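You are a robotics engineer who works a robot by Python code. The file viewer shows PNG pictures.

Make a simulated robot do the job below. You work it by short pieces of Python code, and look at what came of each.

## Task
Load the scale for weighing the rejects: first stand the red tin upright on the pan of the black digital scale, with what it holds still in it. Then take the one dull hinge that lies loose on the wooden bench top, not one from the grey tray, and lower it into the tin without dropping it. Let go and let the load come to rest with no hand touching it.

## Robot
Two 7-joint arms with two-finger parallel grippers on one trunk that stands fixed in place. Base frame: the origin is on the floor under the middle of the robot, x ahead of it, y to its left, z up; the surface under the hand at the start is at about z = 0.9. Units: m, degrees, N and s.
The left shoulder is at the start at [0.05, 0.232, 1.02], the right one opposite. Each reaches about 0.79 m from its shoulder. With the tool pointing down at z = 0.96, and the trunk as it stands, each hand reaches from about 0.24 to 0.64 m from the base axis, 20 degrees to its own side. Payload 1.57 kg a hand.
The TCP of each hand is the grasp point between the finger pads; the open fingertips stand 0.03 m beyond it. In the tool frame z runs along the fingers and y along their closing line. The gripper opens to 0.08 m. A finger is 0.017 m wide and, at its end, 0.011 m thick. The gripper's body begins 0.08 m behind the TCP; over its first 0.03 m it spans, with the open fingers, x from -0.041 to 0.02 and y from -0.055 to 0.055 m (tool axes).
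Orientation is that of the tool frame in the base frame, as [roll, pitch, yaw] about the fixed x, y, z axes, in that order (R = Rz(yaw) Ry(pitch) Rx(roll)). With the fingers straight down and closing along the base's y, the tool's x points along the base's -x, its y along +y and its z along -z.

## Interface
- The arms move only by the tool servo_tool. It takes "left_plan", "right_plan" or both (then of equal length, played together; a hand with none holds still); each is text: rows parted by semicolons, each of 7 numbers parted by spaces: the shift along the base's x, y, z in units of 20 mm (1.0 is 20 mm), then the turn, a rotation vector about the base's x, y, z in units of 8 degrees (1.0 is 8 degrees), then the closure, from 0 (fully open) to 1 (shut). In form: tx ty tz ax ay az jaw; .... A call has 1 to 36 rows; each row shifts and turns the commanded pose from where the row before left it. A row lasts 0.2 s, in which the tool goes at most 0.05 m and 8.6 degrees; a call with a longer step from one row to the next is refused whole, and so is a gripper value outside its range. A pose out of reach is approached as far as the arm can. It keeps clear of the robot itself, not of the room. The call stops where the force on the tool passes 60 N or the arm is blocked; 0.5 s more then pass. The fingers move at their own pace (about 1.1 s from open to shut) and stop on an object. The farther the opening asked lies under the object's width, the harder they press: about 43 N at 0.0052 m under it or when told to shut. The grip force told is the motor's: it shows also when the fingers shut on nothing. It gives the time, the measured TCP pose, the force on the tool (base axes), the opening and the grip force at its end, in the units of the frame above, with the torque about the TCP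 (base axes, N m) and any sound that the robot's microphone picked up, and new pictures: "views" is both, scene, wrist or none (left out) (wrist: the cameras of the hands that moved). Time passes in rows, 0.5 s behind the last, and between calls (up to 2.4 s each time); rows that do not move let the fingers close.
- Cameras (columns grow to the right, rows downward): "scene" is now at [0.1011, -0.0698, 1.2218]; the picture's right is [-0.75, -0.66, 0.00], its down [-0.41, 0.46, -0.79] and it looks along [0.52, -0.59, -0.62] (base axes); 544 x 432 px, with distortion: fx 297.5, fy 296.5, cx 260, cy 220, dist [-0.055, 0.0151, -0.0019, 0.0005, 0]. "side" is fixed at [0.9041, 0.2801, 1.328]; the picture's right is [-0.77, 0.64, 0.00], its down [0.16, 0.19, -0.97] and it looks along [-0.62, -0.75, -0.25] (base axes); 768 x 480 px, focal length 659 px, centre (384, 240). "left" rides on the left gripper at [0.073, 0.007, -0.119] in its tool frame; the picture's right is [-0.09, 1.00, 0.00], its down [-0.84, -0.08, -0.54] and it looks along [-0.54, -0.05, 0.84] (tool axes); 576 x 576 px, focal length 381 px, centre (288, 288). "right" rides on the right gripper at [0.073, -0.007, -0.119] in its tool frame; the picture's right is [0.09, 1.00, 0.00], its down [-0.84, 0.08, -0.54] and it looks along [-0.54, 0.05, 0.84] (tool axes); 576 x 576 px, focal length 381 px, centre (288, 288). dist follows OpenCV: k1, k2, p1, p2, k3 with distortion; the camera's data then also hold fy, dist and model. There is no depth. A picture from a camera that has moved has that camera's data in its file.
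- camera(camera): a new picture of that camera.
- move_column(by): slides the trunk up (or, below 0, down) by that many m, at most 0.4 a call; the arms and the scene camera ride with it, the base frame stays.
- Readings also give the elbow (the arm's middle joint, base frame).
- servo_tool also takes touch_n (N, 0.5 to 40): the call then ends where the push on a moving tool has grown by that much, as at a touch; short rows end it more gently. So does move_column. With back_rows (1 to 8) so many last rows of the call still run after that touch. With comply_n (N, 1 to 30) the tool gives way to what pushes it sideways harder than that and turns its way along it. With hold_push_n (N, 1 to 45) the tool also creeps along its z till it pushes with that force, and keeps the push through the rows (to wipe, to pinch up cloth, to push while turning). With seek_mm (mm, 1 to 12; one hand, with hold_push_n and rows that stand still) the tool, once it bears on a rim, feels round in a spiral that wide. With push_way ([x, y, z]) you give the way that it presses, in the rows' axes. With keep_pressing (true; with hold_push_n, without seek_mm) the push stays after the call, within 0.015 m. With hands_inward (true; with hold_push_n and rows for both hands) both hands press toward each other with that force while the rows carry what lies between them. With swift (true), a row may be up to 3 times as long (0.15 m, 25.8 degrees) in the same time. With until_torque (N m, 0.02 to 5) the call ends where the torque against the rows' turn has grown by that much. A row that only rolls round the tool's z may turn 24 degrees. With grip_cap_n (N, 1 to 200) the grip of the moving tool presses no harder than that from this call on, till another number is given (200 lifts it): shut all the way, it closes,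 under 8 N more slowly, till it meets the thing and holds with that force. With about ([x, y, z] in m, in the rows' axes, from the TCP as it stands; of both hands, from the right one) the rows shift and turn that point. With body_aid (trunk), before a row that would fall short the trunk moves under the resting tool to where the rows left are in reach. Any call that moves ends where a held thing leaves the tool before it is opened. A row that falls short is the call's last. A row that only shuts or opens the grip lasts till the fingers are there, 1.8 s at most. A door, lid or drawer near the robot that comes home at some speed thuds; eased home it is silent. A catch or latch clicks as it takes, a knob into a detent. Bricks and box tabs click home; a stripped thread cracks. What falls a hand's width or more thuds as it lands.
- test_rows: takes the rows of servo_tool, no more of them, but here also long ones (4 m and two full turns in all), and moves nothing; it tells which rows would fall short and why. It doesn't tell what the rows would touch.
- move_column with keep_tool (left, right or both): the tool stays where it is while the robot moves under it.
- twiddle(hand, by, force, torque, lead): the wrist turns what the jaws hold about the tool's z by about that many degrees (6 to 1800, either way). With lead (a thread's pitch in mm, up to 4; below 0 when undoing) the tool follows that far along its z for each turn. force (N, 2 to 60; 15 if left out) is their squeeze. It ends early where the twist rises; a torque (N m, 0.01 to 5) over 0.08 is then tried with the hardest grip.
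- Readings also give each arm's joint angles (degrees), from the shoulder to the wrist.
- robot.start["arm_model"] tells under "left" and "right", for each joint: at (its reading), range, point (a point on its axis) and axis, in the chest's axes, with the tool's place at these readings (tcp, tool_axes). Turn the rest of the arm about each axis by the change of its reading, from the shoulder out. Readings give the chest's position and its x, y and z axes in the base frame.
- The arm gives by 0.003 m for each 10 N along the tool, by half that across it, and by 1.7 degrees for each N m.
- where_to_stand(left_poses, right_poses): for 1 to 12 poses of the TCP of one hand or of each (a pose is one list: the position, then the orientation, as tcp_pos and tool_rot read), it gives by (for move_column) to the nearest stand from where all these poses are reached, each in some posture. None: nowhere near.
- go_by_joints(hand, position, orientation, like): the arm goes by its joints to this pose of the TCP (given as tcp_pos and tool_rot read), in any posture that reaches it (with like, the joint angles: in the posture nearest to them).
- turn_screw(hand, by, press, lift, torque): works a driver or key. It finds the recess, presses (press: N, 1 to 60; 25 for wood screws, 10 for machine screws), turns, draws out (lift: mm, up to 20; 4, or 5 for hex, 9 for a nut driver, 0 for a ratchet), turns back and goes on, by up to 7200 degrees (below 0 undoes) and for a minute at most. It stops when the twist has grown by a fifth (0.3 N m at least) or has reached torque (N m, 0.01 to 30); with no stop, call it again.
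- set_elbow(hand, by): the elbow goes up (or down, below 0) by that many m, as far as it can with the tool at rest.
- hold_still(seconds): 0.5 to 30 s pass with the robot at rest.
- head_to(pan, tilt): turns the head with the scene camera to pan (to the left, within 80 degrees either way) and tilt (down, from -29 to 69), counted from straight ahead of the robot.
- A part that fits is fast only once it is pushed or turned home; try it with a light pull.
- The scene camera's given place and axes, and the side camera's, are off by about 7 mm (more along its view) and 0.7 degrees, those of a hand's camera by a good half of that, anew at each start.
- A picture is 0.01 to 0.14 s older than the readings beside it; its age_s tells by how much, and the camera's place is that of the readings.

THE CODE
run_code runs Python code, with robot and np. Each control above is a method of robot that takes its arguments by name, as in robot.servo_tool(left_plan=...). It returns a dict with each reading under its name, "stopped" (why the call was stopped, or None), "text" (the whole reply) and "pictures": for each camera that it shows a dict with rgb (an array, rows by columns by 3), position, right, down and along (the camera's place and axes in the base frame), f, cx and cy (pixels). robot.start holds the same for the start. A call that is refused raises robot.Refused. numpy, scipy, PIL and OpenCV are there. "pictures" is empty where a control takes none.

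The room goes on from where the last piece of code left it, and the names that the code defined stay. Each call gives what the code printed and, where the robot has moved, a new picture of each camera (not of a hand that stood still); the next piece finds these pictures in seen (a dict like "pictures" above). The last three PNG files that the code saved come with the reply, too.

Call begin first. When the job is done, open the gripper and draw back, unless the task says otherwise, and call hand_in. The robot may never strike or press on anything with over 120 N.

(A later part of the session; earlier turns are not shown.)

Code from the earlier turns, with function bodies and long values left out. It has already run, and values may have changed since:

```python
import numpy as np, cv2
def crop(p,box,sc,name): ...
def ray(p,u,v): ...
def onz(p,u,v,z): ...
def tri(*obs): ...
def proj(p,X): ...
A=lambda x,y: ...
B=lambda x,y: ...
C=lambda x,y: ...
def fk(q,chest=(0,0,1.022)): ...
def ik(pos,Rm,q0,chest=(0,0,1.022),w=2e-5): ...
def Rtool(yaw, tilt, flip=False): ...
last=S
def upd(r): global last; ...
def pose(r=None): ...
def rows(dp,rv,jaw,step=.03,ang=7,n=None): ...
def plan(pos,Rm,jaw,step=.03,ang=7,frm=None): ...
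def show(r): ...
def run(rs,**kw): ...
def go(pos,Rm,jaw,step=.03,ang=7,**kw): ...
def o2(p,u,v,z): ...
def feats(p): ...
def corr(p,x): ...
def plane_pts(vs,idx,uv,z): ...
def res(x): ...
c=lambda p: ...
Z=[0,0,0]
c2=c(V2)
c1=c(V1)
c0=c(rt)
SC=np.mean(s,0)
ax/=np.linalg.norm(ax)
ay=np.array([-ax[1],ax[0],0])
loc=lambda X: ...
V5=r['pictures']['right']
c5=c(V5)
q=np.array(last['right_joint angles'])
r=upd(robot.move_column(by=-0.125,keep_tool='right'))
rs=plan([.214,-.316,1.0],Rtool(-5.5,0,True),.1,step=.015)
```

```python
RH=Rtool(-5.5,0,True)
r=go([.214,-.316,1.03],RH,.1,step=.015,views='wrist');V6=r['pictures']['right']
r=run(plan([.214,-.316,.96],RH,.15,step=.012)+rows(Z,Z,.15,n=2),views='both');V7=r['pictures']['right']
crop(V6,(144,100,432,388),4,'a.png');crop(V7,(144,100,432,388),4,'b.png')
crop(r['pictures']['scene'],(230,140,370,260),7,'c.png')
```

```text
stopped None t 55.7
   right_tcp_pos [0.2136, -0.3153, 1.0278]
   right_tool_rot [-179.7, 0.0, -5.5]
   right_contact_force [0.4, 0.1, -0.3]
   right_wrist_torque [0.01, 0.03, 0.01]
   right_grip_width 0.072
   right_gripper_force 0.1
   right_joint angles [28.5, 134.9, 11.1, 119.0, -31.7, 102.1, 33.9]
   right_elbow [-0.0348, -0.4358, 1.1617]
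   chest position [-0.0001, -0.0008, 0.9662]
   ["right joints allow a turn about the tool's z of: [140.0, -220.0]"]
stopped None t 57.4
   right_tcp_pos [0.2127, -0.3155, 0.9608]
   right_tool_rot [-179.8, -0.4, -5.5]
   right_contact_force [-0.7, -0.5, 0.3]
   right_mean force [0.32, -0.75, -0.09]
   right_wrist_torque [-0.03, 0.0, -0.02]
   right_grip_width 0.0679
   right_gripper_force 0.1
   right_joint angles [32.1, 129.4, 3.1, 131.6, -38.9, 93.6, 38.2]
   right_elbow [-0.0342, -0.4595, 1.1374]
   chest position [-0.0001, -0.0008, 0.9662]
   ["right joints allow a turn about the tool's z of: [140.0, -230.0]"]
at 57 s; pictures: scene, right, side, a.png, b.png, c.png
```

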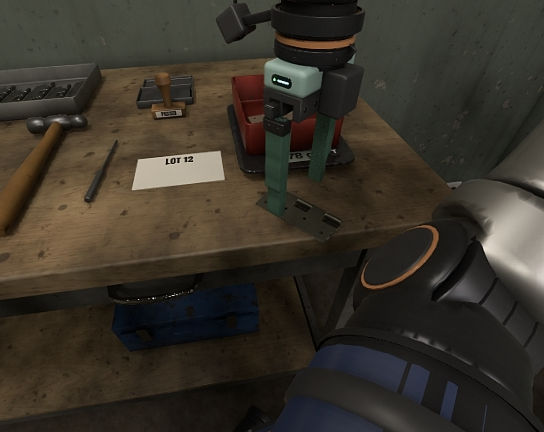

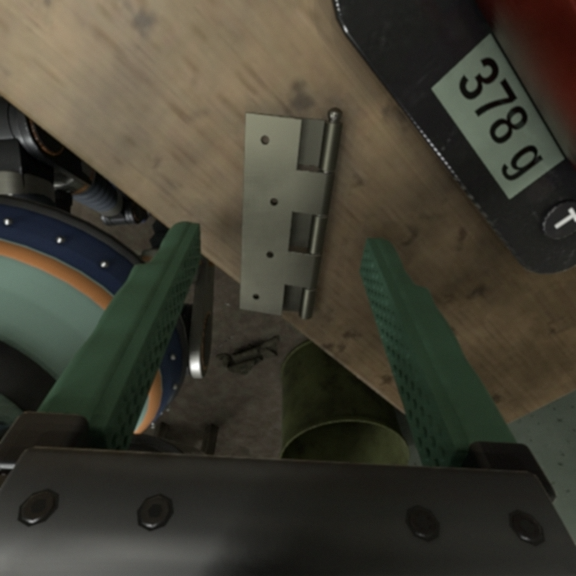

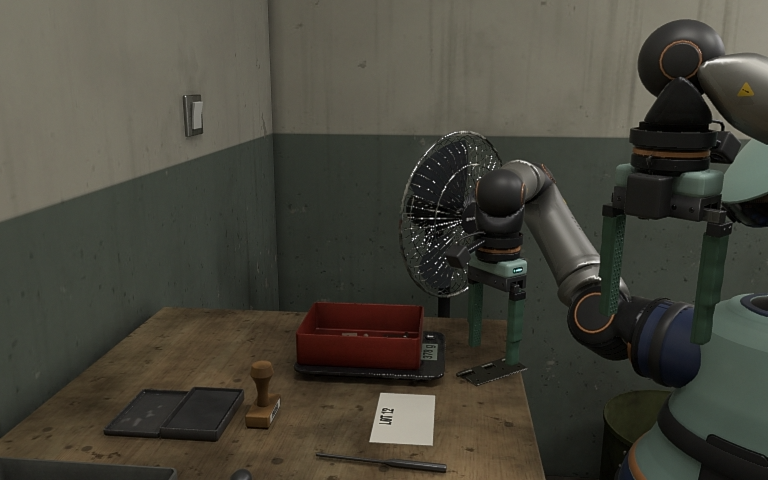

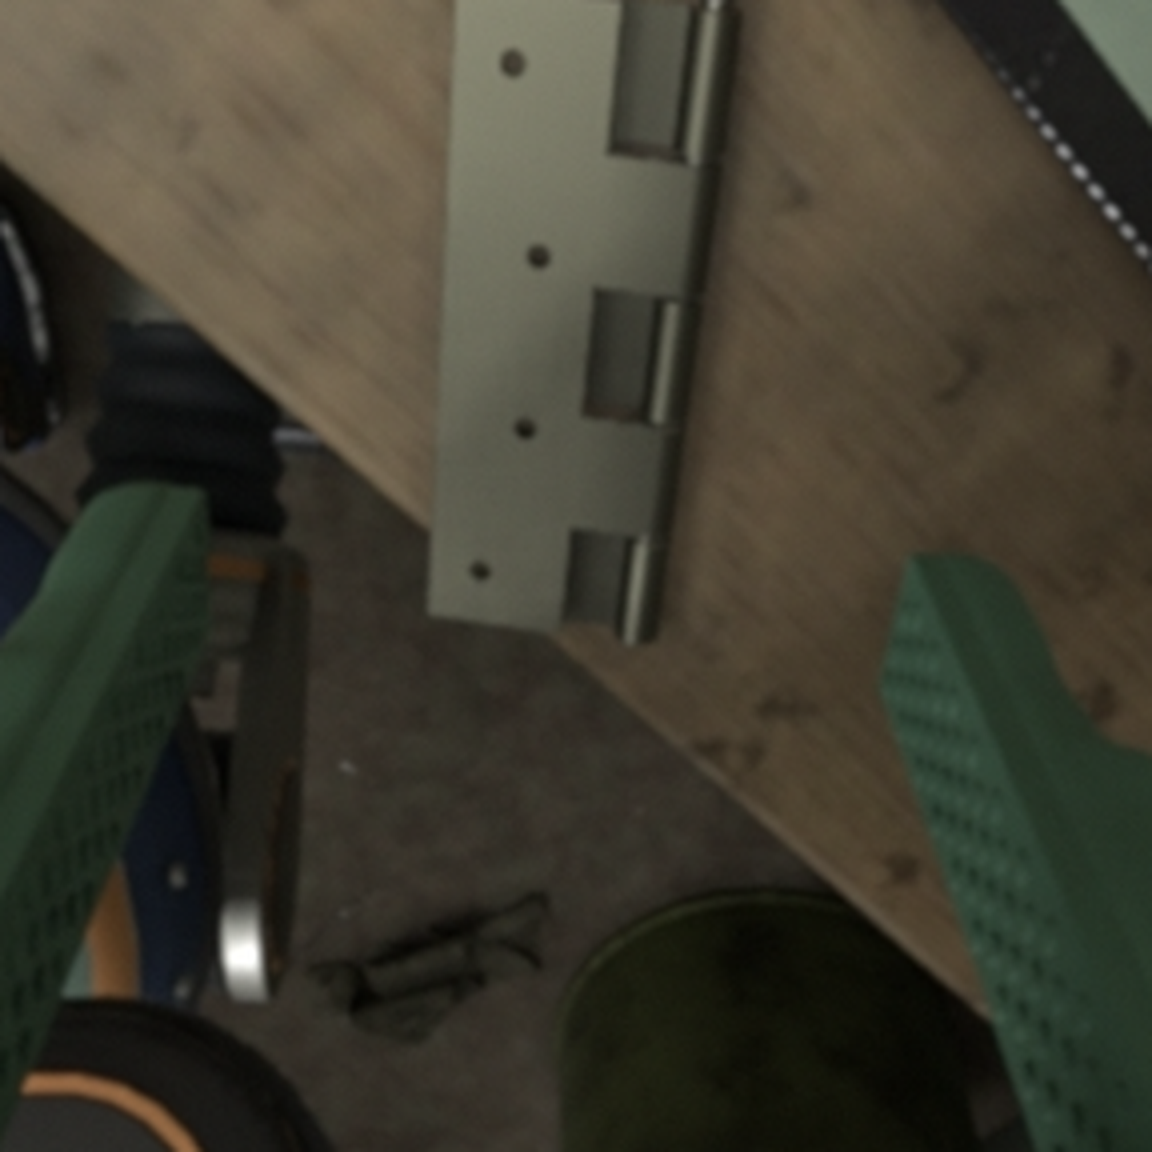

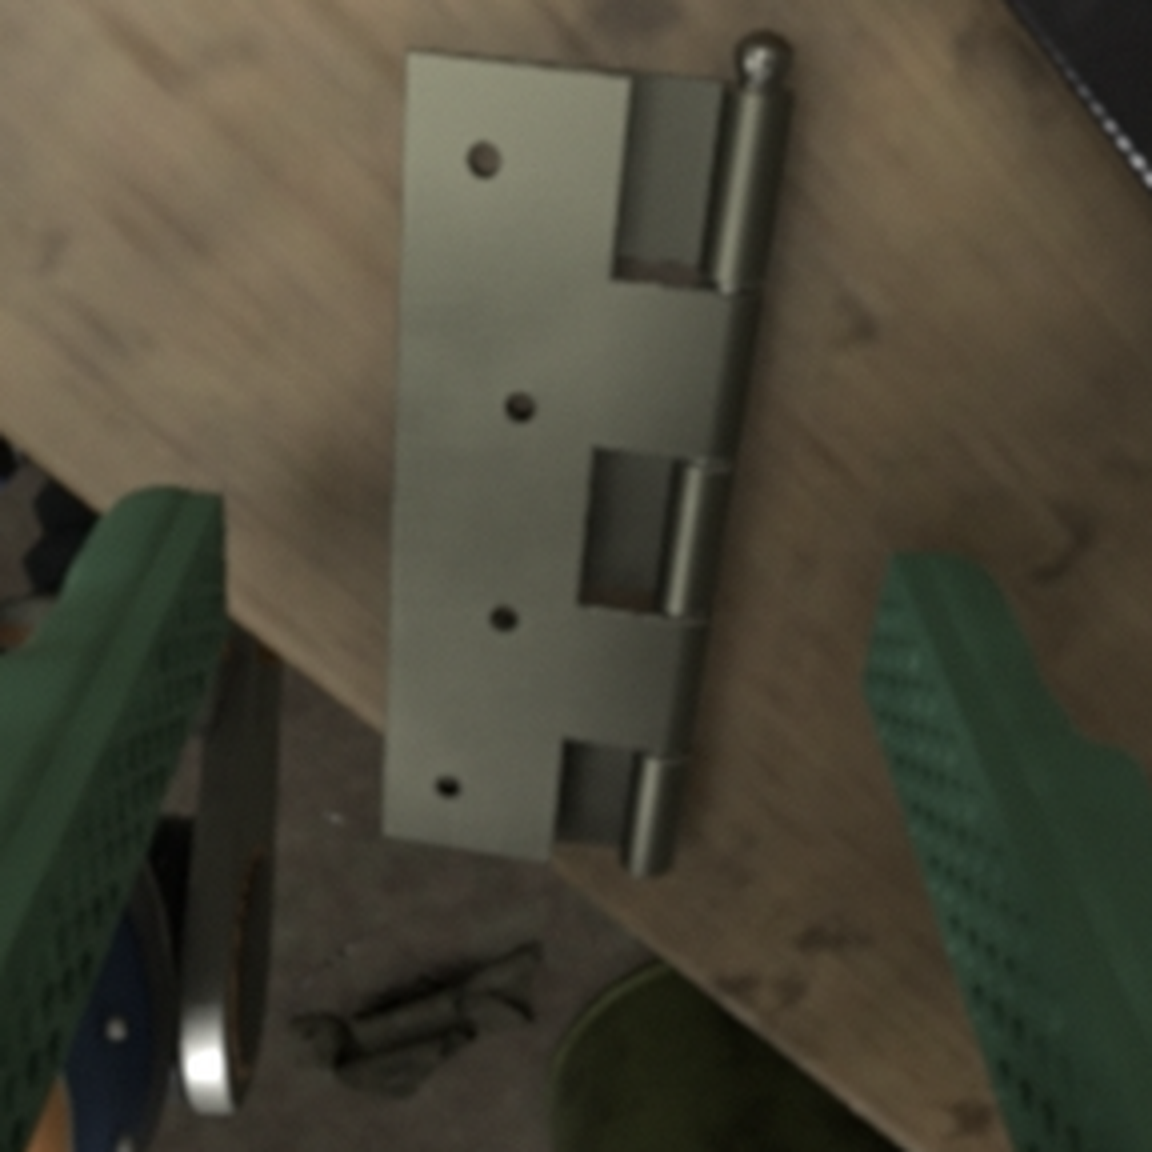

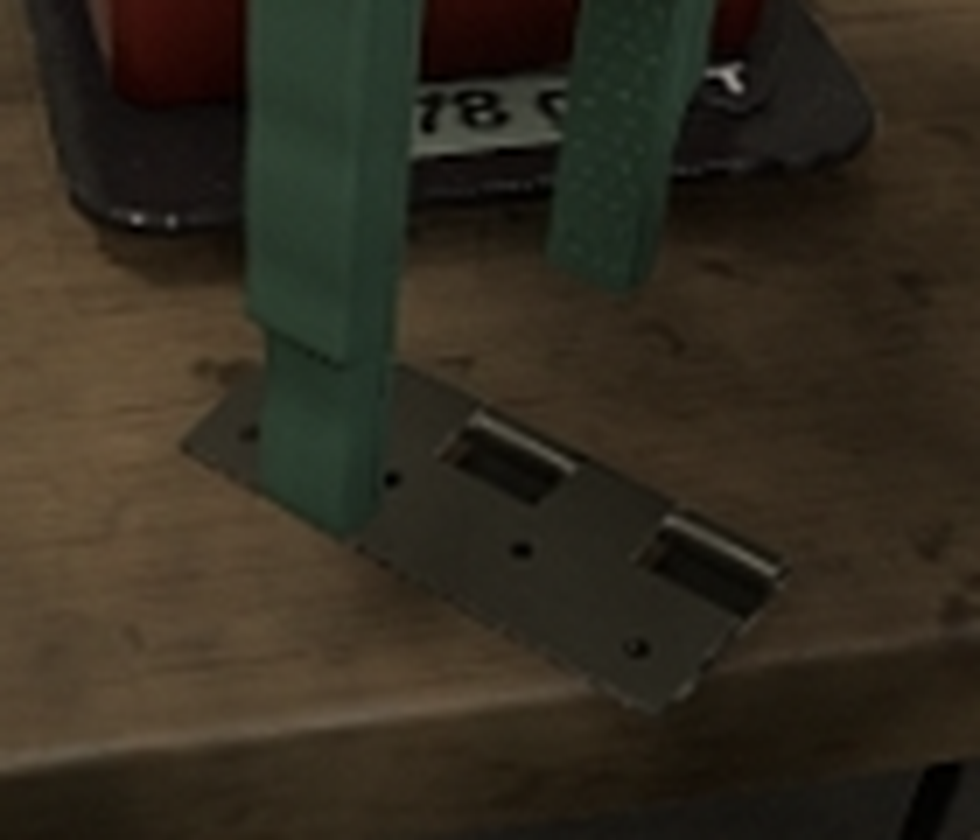

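```python
c6,c7=c(V6),c(V7)
f=lambda x,y:(144+x/4,100+y/4)
for a_,b_,c_ in [((512,63),(484,160),(402,714)),((539,257),(520,407),(403,568)),((525,428),(504,618),(435,409)),((480,570),(448,787),(501,248))]:
    print(tri((c6,*f(*a_)),(c7,*f(*b_)),(c0,230+c_[0]/5,10+c_[1]/5)))
e1=onz(c7,*f(408,52),.897);e2=onz(c7,*f(383,833),.897);k1=onz(c7,*f(792,90),.8975);k2=onz(c7,*f(673,876),.8975)
print(e1,e2,k1,k2)
hd=(e1-e2+k1-k2);hd/=np.linalg.norm(hd);YH=np.degrees(np.arctan2(hd[1],hd[0]));HC=(e1+e2+k1+k2)/4
print(YH,HC,np.linalg.norm(e1-e2),np.linalg.norm(e1-k1),np.linalg.norm(e2-k2))
RH=Rtool(YH,0,True)
H=HC+hd*.001
r=run(plan([H[0],H[1],.937],RH,.25,step=.008)+rows(Z,Z,.25,n=3),views='wrist')
crop(r['pictures']['right'],(144,60,432,348),4,'a.png')
```

```text
(array([ 0.2529, -0.3103,  0.9048]), [0.0004, 0.001, 0.0011])
(array([ 0.2262, -0.3135,  0.9048]), [0.0006, 0.001, 0.0011])
(array([ 0.1989, -0.3109,  0.9037]), [0.0006, 0.0009, 0.001])
(array([ 0.1727, -0.3026,  0.902 ]), [0.0005, 0.0009, 0.001])
[ 0.2626 -0.3032  0.897 ] [ 0.1622 -0.2934  0.897 ] [ 0.2588 -0.3437  0.8975] [ 0.1547 -0.3343  0.8975]
-5.367205166613939 [ 0.2096 -0.3186  0.8972] 0.10089466828798833 0.0406452248781362 0.04157128392893891
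stopped None t 58.9
   right_tcp_pos [0.211, -0.3188, 0.9364]
   right_tool_rot [179.8, 0.0, -5.5]
   right_contact_force [-0.2, 0.7, 0.3]
   right_mean force [0.02, 0.15, 0.17]
   right_wrist_torque [0.0, 0.01, 0.03]
   right_grip_width 0.0597
   right_gripper_force 0.1
   right_joint angles [33.5, 127.6, -1.1, 135.3, -42.2, 91.3, 39.2]
   right_elbow [-0.0322, -0.4659, 1.1273]
   chest position [-0.0001, -0.0008, 0.9662]
   ["right joints allow a turn about the tool's z of: [140.0, -230.0]"]
at 59 s; pictures: scene, right, side, a.png
```

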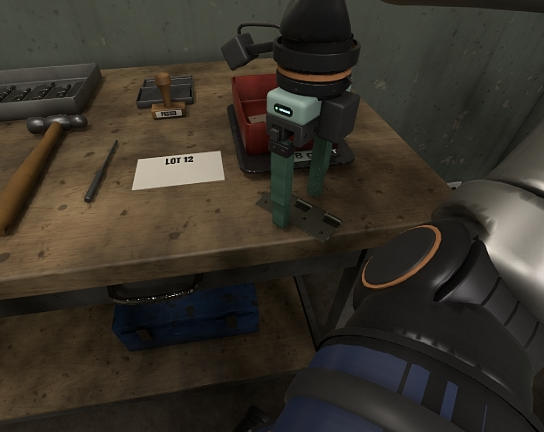

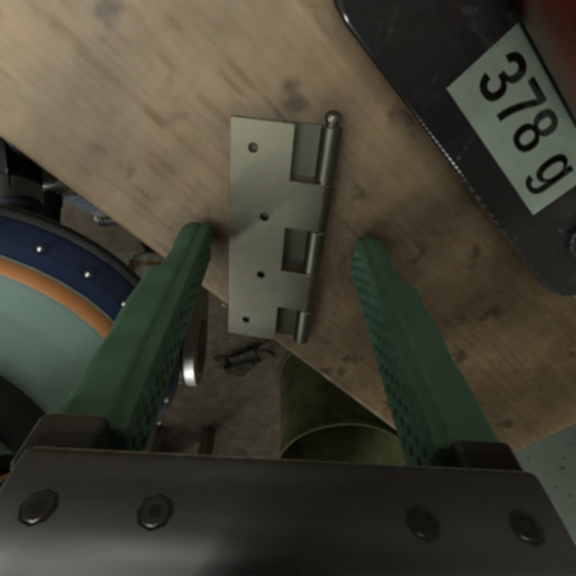

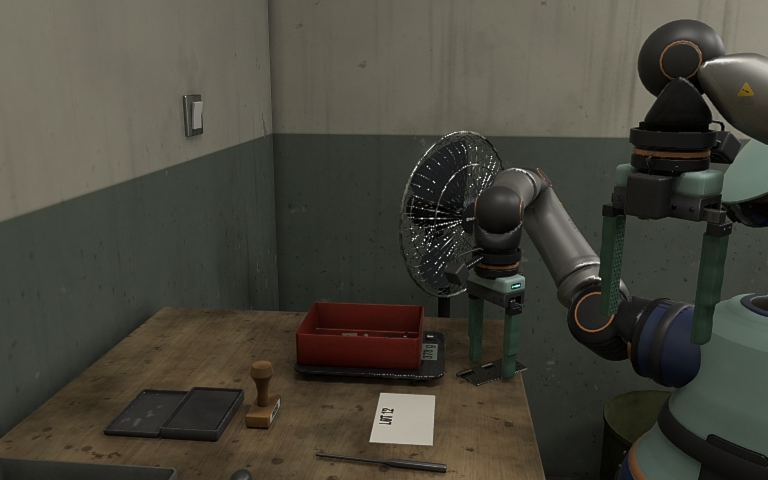

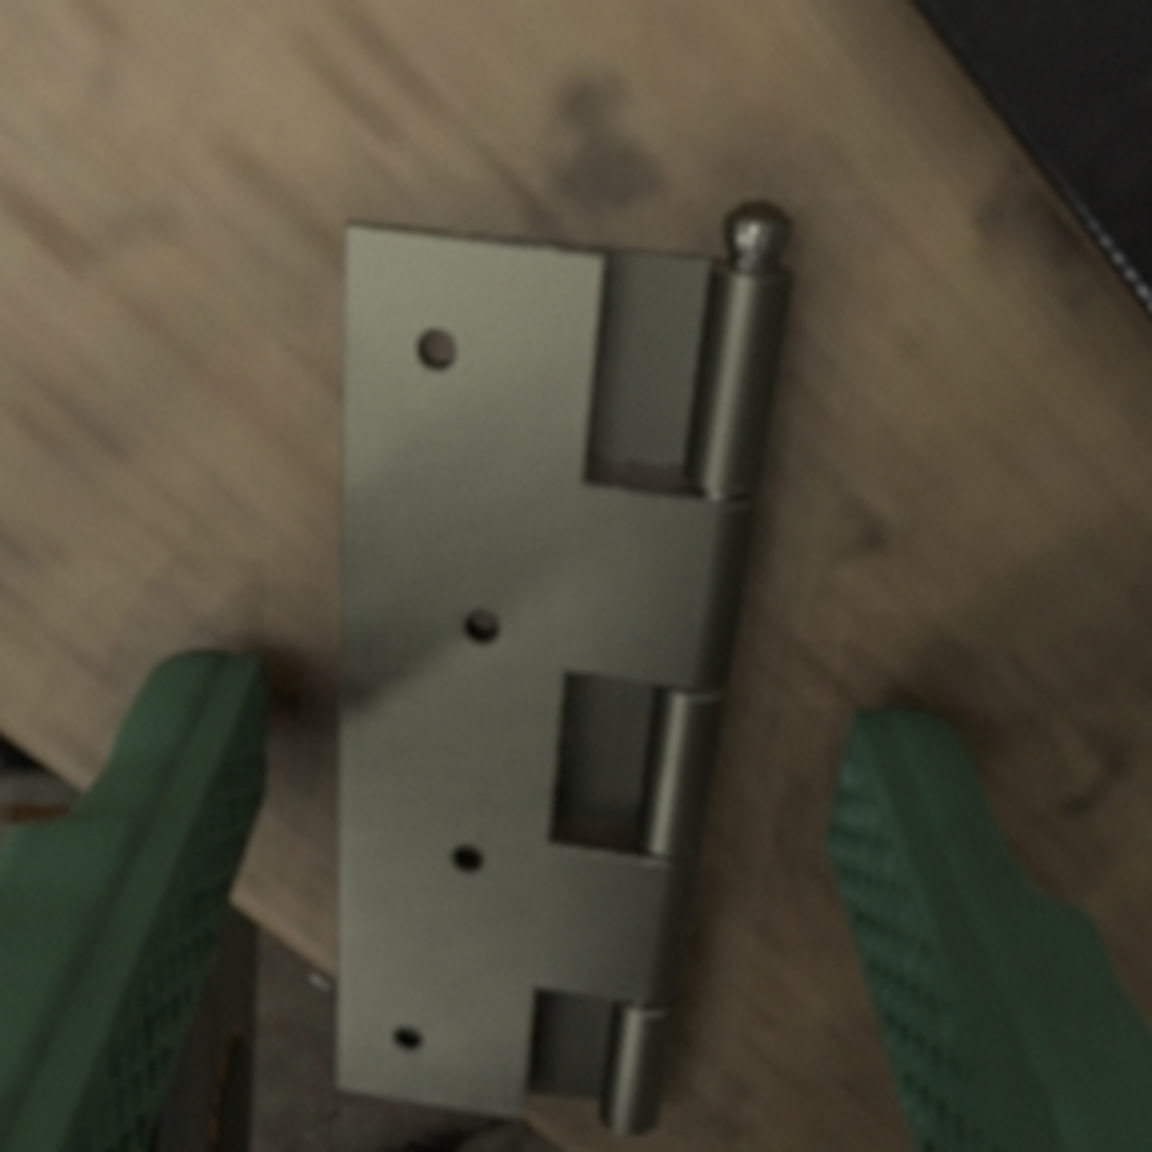

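```python
hn=np.array([-hd[1],hd[0],0])
r=run(rows(hn*.0024+hd*.0005,Z,.32,n=2)+rows(Z,Z,.32,n=2))
r=run(rows([0,0,-.016],Z,.32,n=20),touch_n=3,views='both')
r2=upd(robot.hold_still(seconds=1));show(r2)
crop(robot.camera(camera='right')['pictures']['right'],(144,60,432,348),4,'a.png')
crop(robot.camera(camera='scene')['pictures']['scene'],(230,140,370,260),7,'c.png')
```

```text
stopped None t 59.8
   right_tcp_pos [0.2112, -0.3168, 0.9381]
   right_tool_rot [179.7, 0.0, -5.5]
   right_contact_force [-0.5, 0.5, 0.1]
   right_mean force [0.05, 0.19, 0.11]
   right_wrist_torque [0.03, 0.04, 0.01]
   right_grip_width 0.0539
   right_gripper_force 0.1
   right_joint angles [32.9, 127.8, -0.3, 135.4, -41.9, 91.0, 39.6]
   right_elbow [-0.0286, -0.4638, 1.1278]
   chest position [-0.0001, -0.0008, 0.9662]
   ["right joints allow a turn about the tool's z of: [140.0, -230.0]"]
stopped stopped in row 12 (right hand): the force on the tool changed by as much as was asked; the commanded pose now lies on the row's line, as far along as the tool got t 62.6
   right_tcp_pos [0.2113, -0.3177, 0.9299]
   right_tool_rot [179.8, 0.0, -5.5]
   right_contact_force [-0.1, 0.2, 0.9]
   right_wrist_torque [0.05, 0.0, -0.02]
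   right_grip_width 0.0539
   right_gripper_force 0.0
   right_joint angles [32.8, 127.3, -1.2, 136.3, -42.8, 90.0, 40.0]
   right_elbow [-0.0311, -0.4688, 1.129]
   chest position [-0.0001, -0.0008, 0.9661]
   ["right joints allow a turn about the tool's z of: [140.0, -230.0]", "stopped in row 12 (right hand): the force on the tool changed by as much as was asked; the commanded pose now lies on the row's line, as far along as the tool got"]
stopped None t 63.6
   right_tcp_pos [0.2121, -0.3174, 0.9295]
   right_tool_rot [179.8, 0.0, -5.5]
   right_contact_force [0.2, -0.8, -0.6]
   right_mean force [0.28, 0.13, 0.3]
   right_wrist_torque [0.0, 0.02, -0.02]
   right_grip_width 0.0539
   right_gripper_force 0.1
   right_joint angles [33.2, 127.3, -1.4, 136.4, -42.9, 90.1, 40.0]
   right_elbow [-0.0314, -0.4676, 1.1227]
   chest position [-0.0001, -0.0008, 0.9662]
at 64 s; pictures: scene, right, side, a.png, c.png
```

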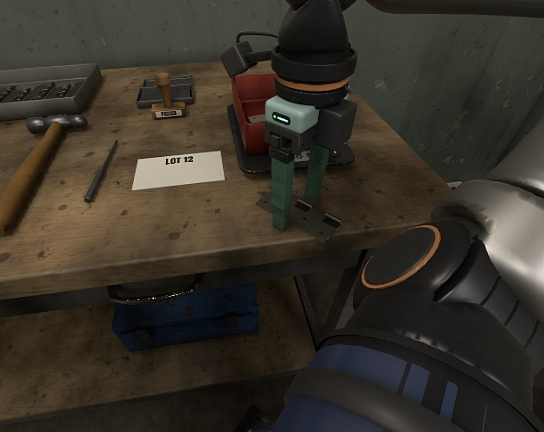

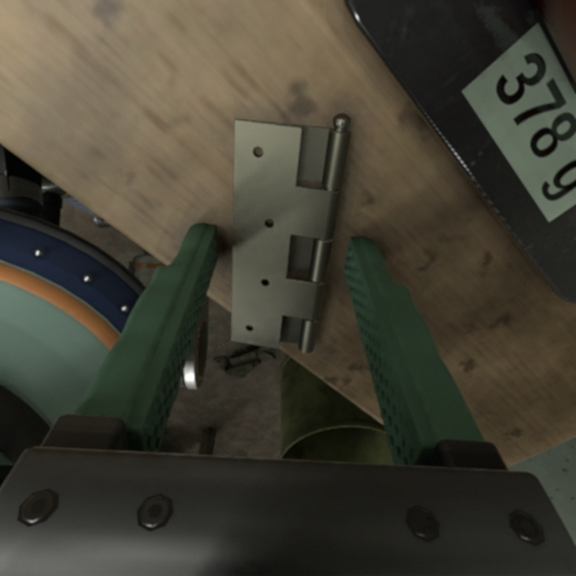

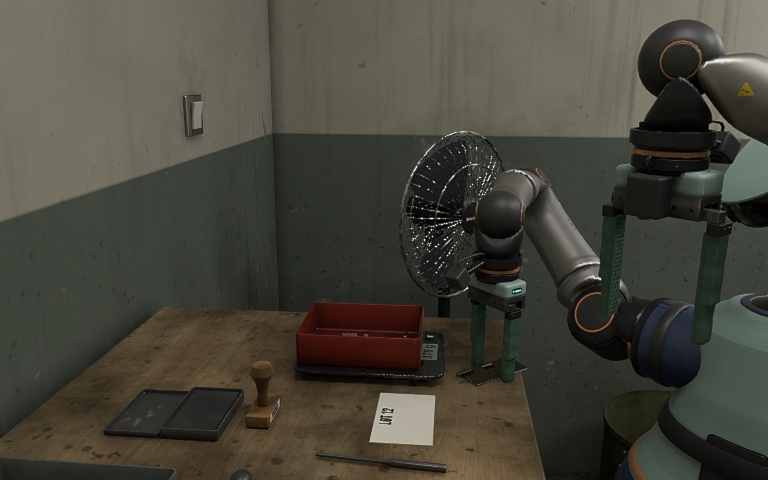

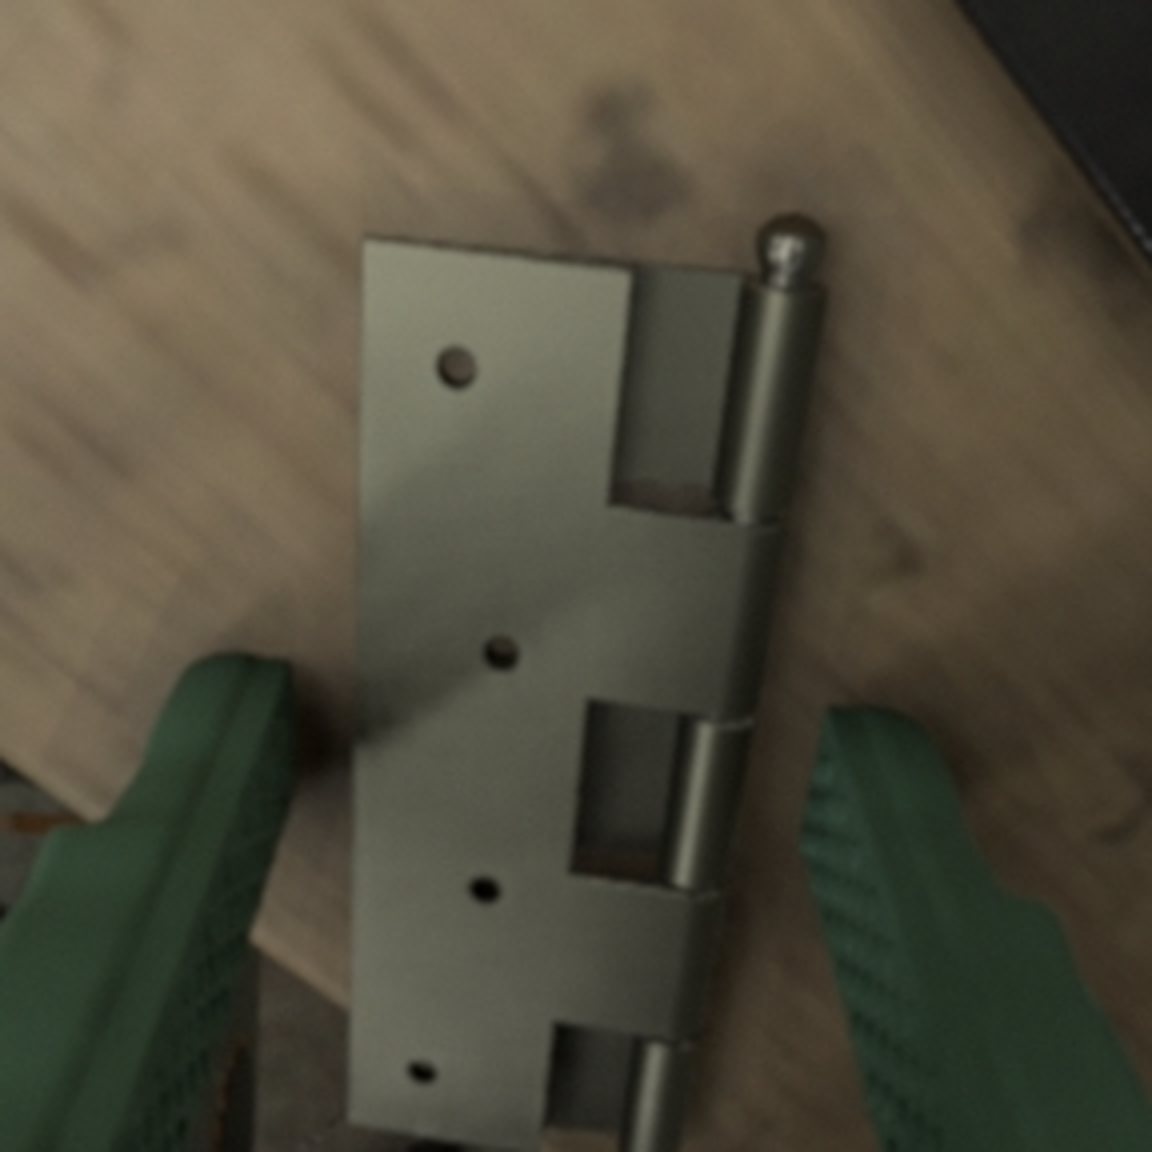

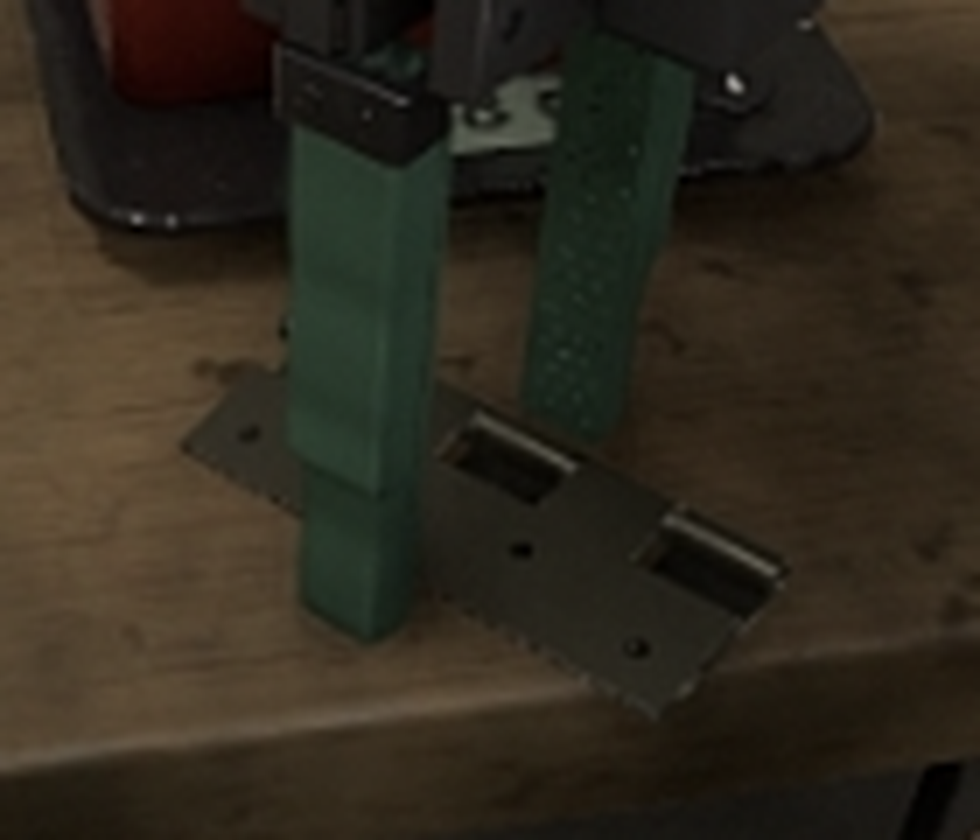

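```python
rs=[]
for j in (.38,.43,.47,.52,.58,.7,1,1,1,1): rs+=rows(Z,Z,j,n=1)
r=run(rs,grip_cap_n=25)
crop(robot.camera(camera='right')['pictures']['right'],(144,60,432,348),4,'a.png')
crop(robot.camera(camera='scene')['pictures']['scene'],(230,140,370,260),7,'c.png')
```

```text
stopped None t 66.0
   right_tcp_pos [0.2121, -0.3173, 0.9295]
   right_tool_rot [179.8, 0.0, -5.5]
   right_contact_force [-0.1, 0.0, 0.4]
   right_mean force [0.2, 0.02, 0.04]
   right_wrist_torque [0.01, 0.0, 0.01]
   right_grip_width 0.0408
   right_gripper_force 24.9
   right_joint angles [33.2, 127.3, -1.4, 136.4, -42.9, 90.1, 40.0]
   right_elbow [-0.0314, -0.4676, 1.1227]
   chest position [-0.0001, -0.0008, 0.9662]
   ["right joints allow a turn about the tool's z of: [140.0, -230.0]"]
at 66 s; pictures: scene, right, side, a.png, c.png
```

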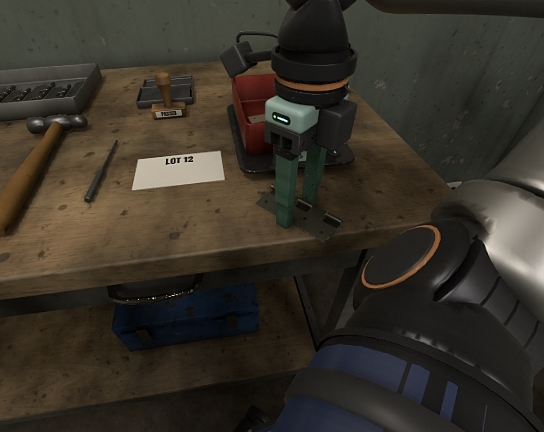

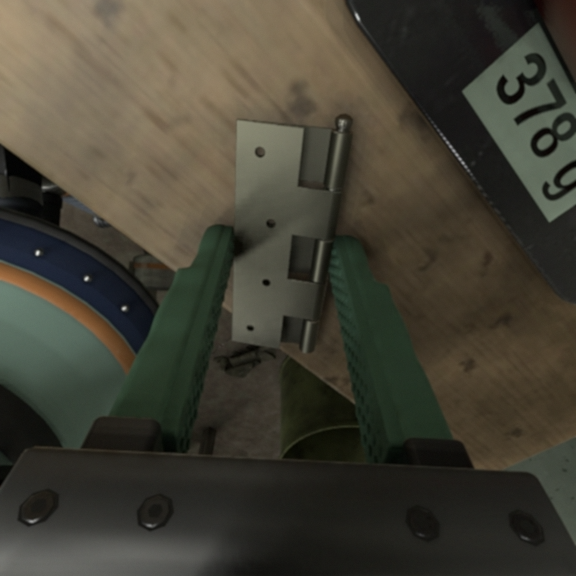

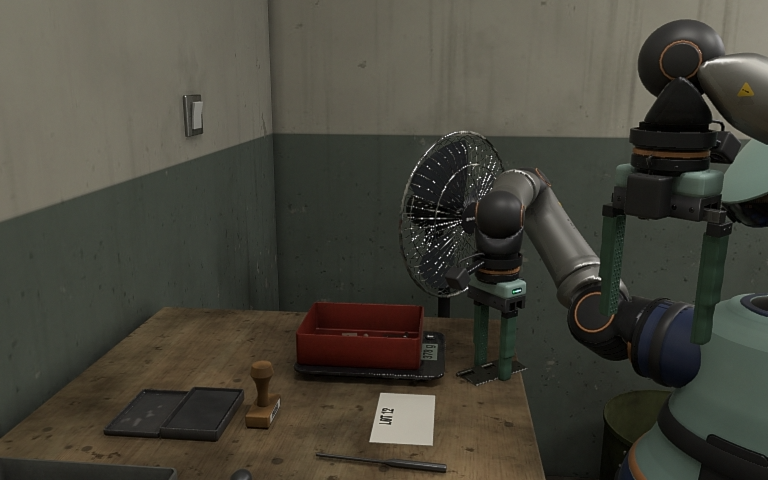

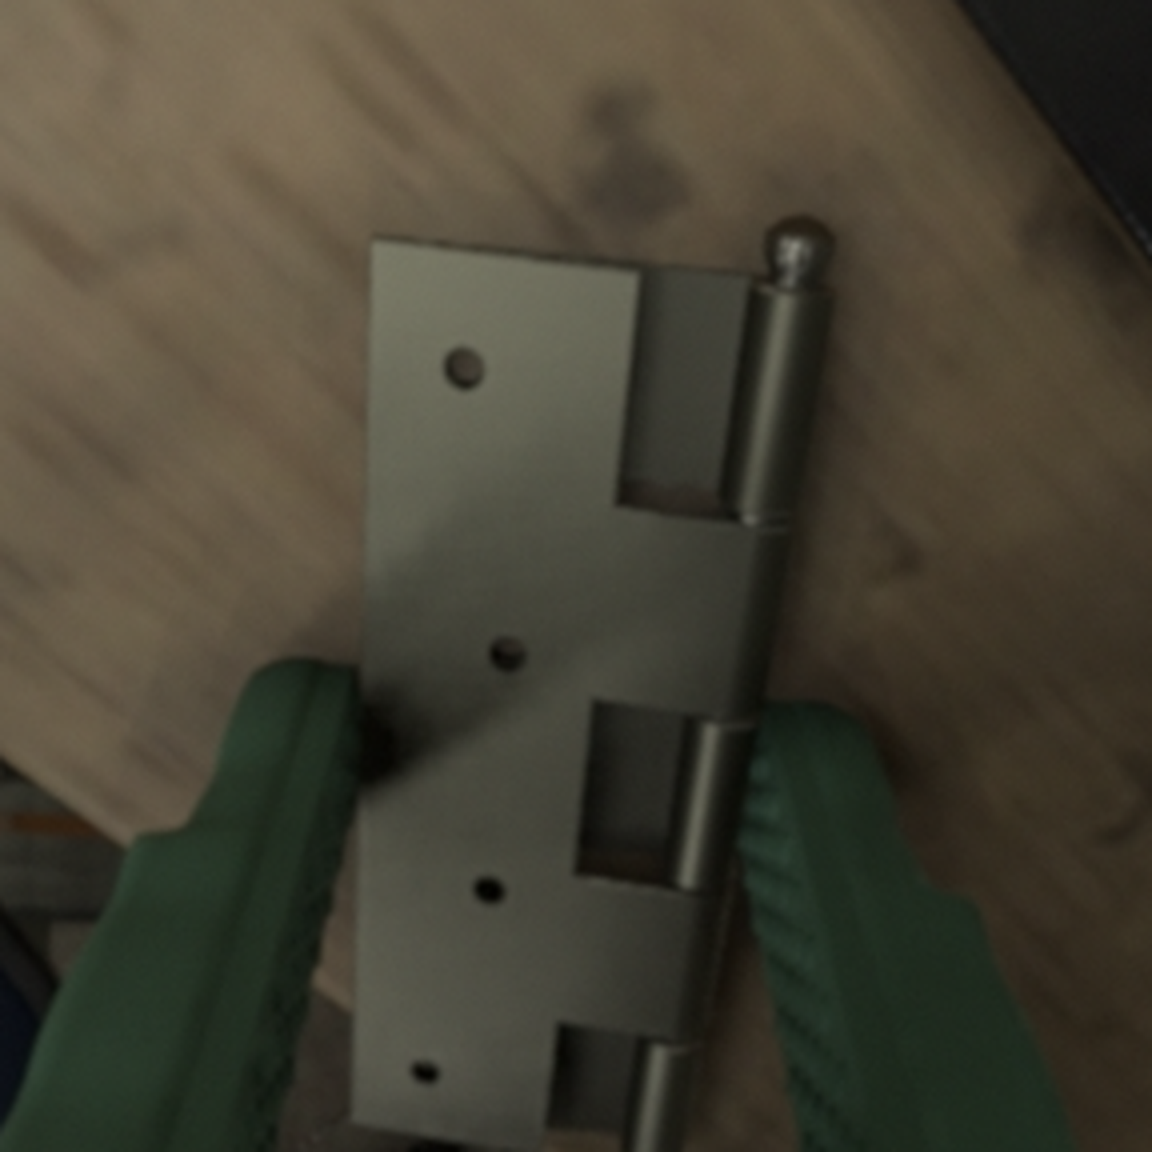

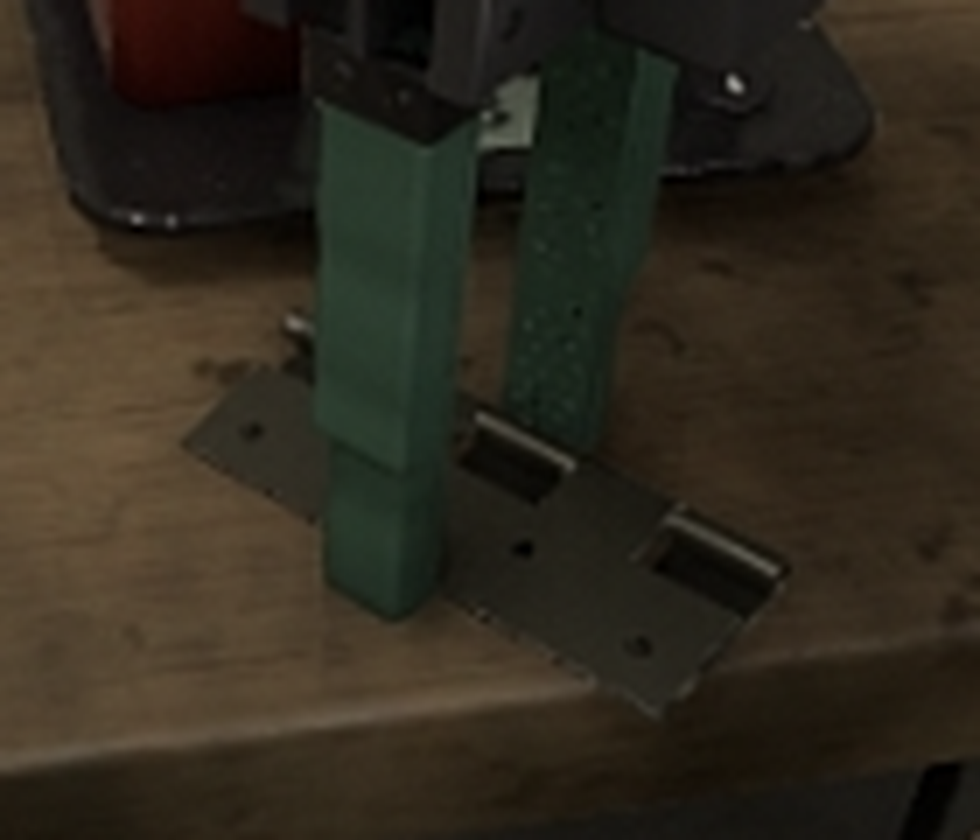

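```python
r=run(rows([.003,-.002,.008],Z,1,n=5)+rows(Z,Z,1,n=8),views='both')
crop(r['pictures']['right'],(144,60,432,348),4,'a.png')
crop(r['pictures']['scene'],(230,140,370,260),7,'c.png')
```

```text
stopped None t 68.7
   right_tcp_pos [0.214, -0.32, 0.9393]
   right_tool_rot [179.8, 0.0, -5.5]
   right_contact_force [0.1, 0.4, -0.9]
   right_mean force [0.0, 0.02, -0.89]
   right_wrist_torque [0.01, -0.01, -0.04]
   right_grip_width 0.0408
   right_gripper_force 24.2
   right_joint angles [32.4, 127.6, -0.3, 134.5, -42.3, 91.3, 39.1]
   right_elbow [-0.0274, -0.4666, 1.1292]
   chest position [-0.0001, -0.0008, 0.9662]
   ["right joints allow a turn about the tool's z of: [140.0, -230.0]"]
at 69 s; pictures: scene, right, side, a.png, c.png
```

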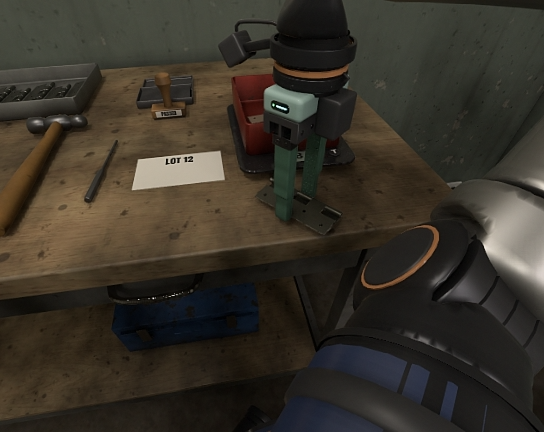

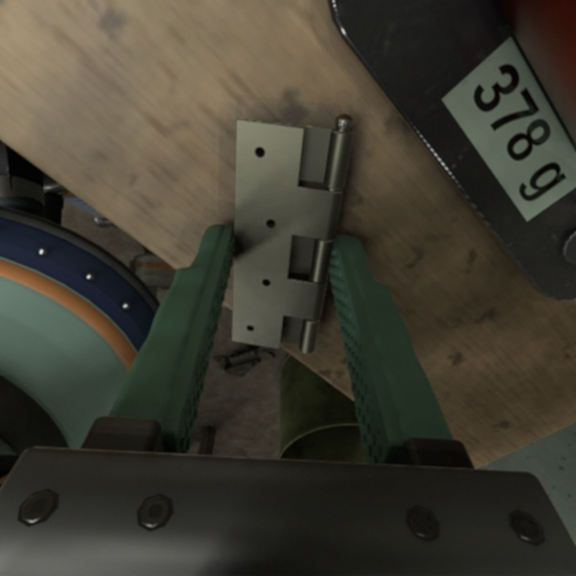

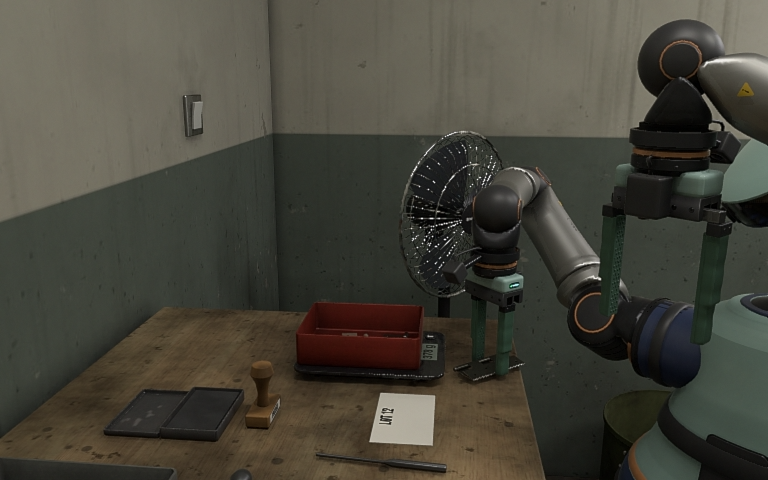

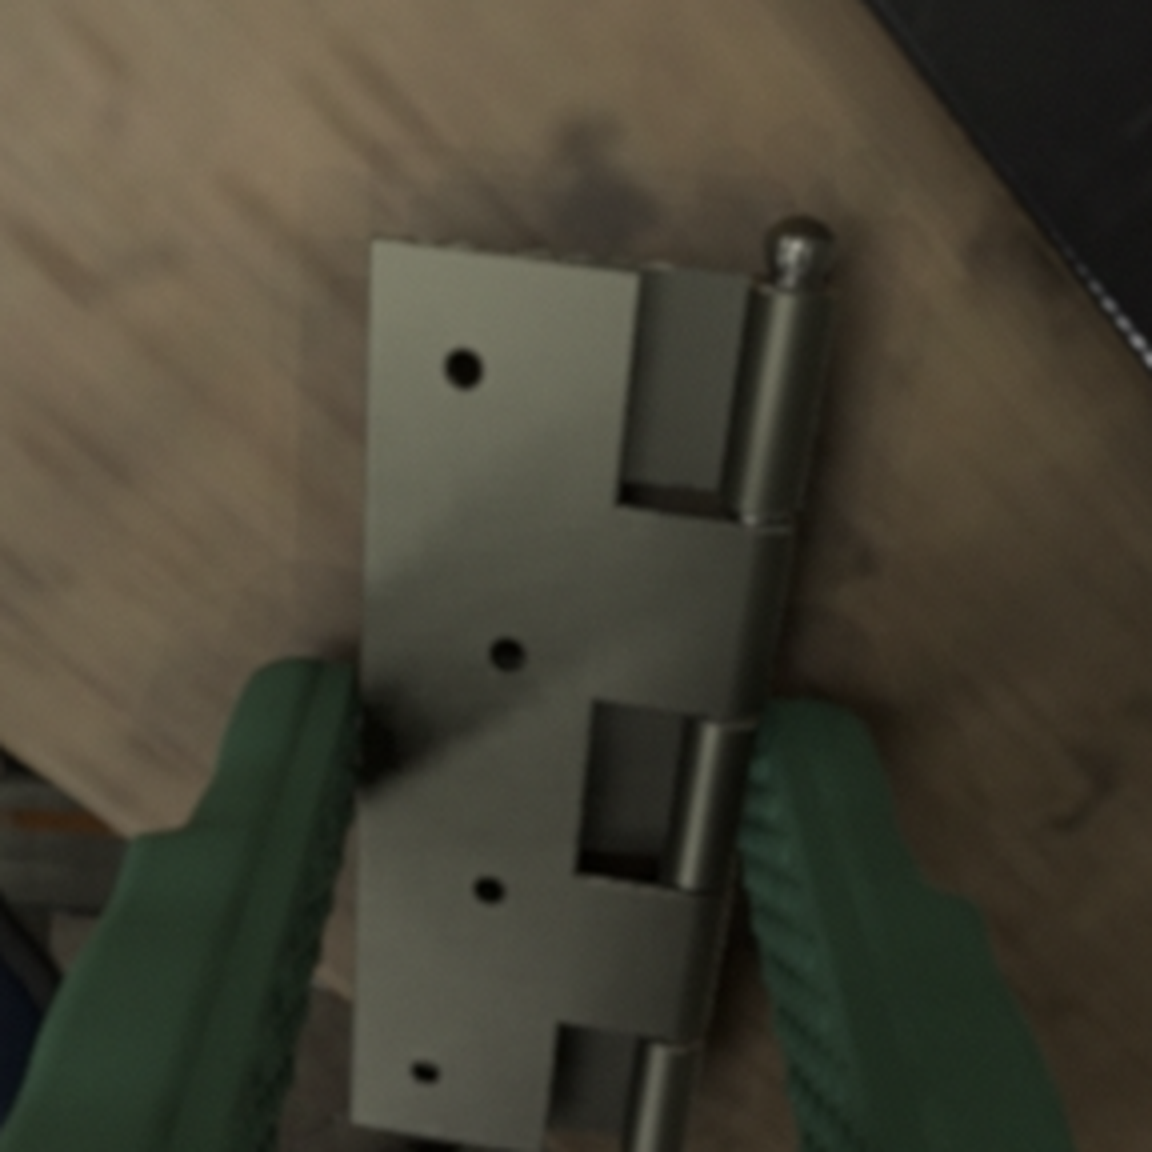

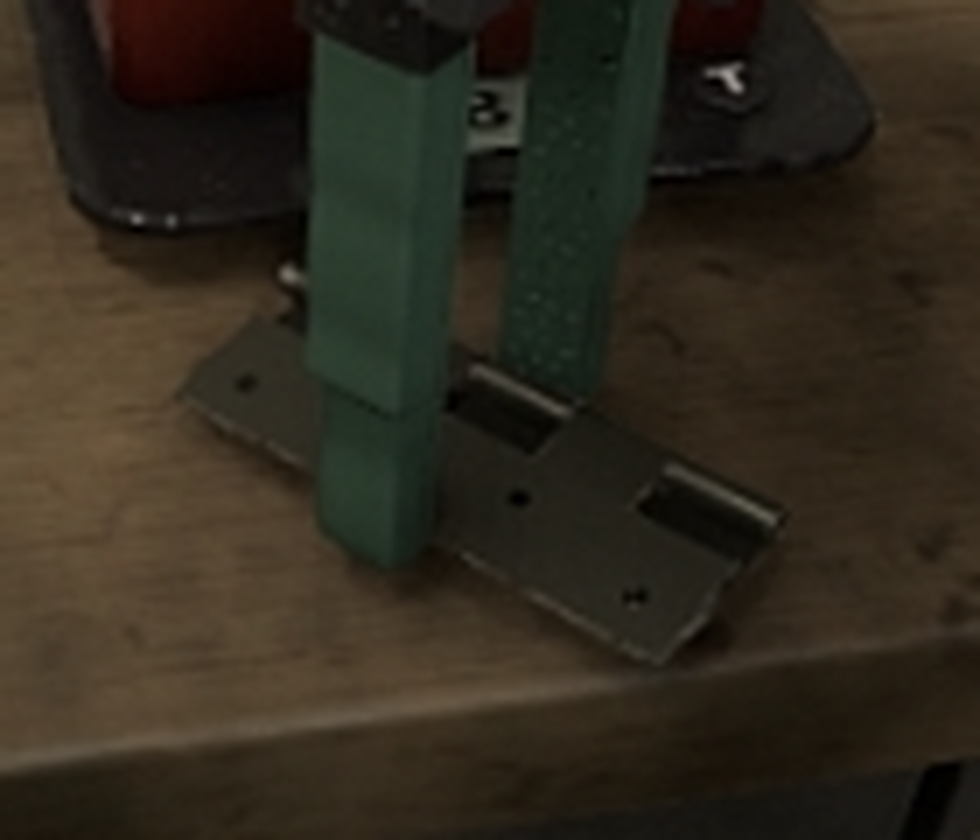

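```python
p_,r_=pose()
A1=np.array([.232,-.325,1.02])
RT=Rtool(45,0,True)
T=SC+ax*.058+ay*(-.002);T[2]=1.02;print(T)
rs1=plan(A1,r_,1,step=.008)
rs2=plan(T,RT,1,step=.011,ang=3,frm=(A1,r_))
print(len(rs1),len(rs2))
t=robot.test_rows(right_plan='; '.join(rs1+rs2+rows([0,0,-.07],Z,1,n=2)))['text'];print(t)
if 'every row' in t:
    r=run(rs1)
    if r['stopped'] is None and r['right_grip_width']>.038:
        r=run(plan(T,RT,1,step=.011,ang=3)+rows(Z,Z,1,n=3),views='both')
        crop(r['pictures']['right'],(0,0,576,576),2,'a.png')
```

```text
[ 0.3633 -0.5055  1.02  ]
11 21
every row is in reach
stopped None t 71.4
   right_tcp_pos [0.2326, -0.3254, 1.0182]
   right_tool_rot [179.8, 0.1, -5.5]
   right_contact_force [-0.6, 0.1, -2.0]
   right_wrist_torque [-0.01, -0.03, 0.02]
   right_grip_width 0.0408
   right_gripper_force 24.1
   right_joint angles [24.6, 133.7, 11.1, 118.0, -35.1, 100.4, 33.1]
   right_elbow [-0.0182, -0.443, 1.1603]
   chest position [-0.0001, -0.0009, 0.9661]
   ["right joints allow a turn about the tool's z of: [150.0, -220.0]"]
stopped None t 76.6
   right_tcp_pos [0.3622, -0.5049, 1.0209]
   right_tool_rot [-179.9, 0.4, 44.7]
   right_contact_force [-0.6, 0.5, -0.6]
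   right_mean force [-0.06, 0.05, -0.82]
   right_wrist_torque [-0.01, 0.0, 0.02]
   right_grip_width 0.0407
   right_gripper_force 23.8
   right_joint angles [-7.6, 127.7, 15.0, 72.3, -55.2, 105.2, -50.2]
   right_elbow [0.0962, -0.4628, 1.1477]
   chest position [0.0, -0.0009, 0.9662]
   ["right joints allow a turn about the tool's z of: [230.0, -120.0]"]
at 77 s; pictures: scene, right, side, a.png
```

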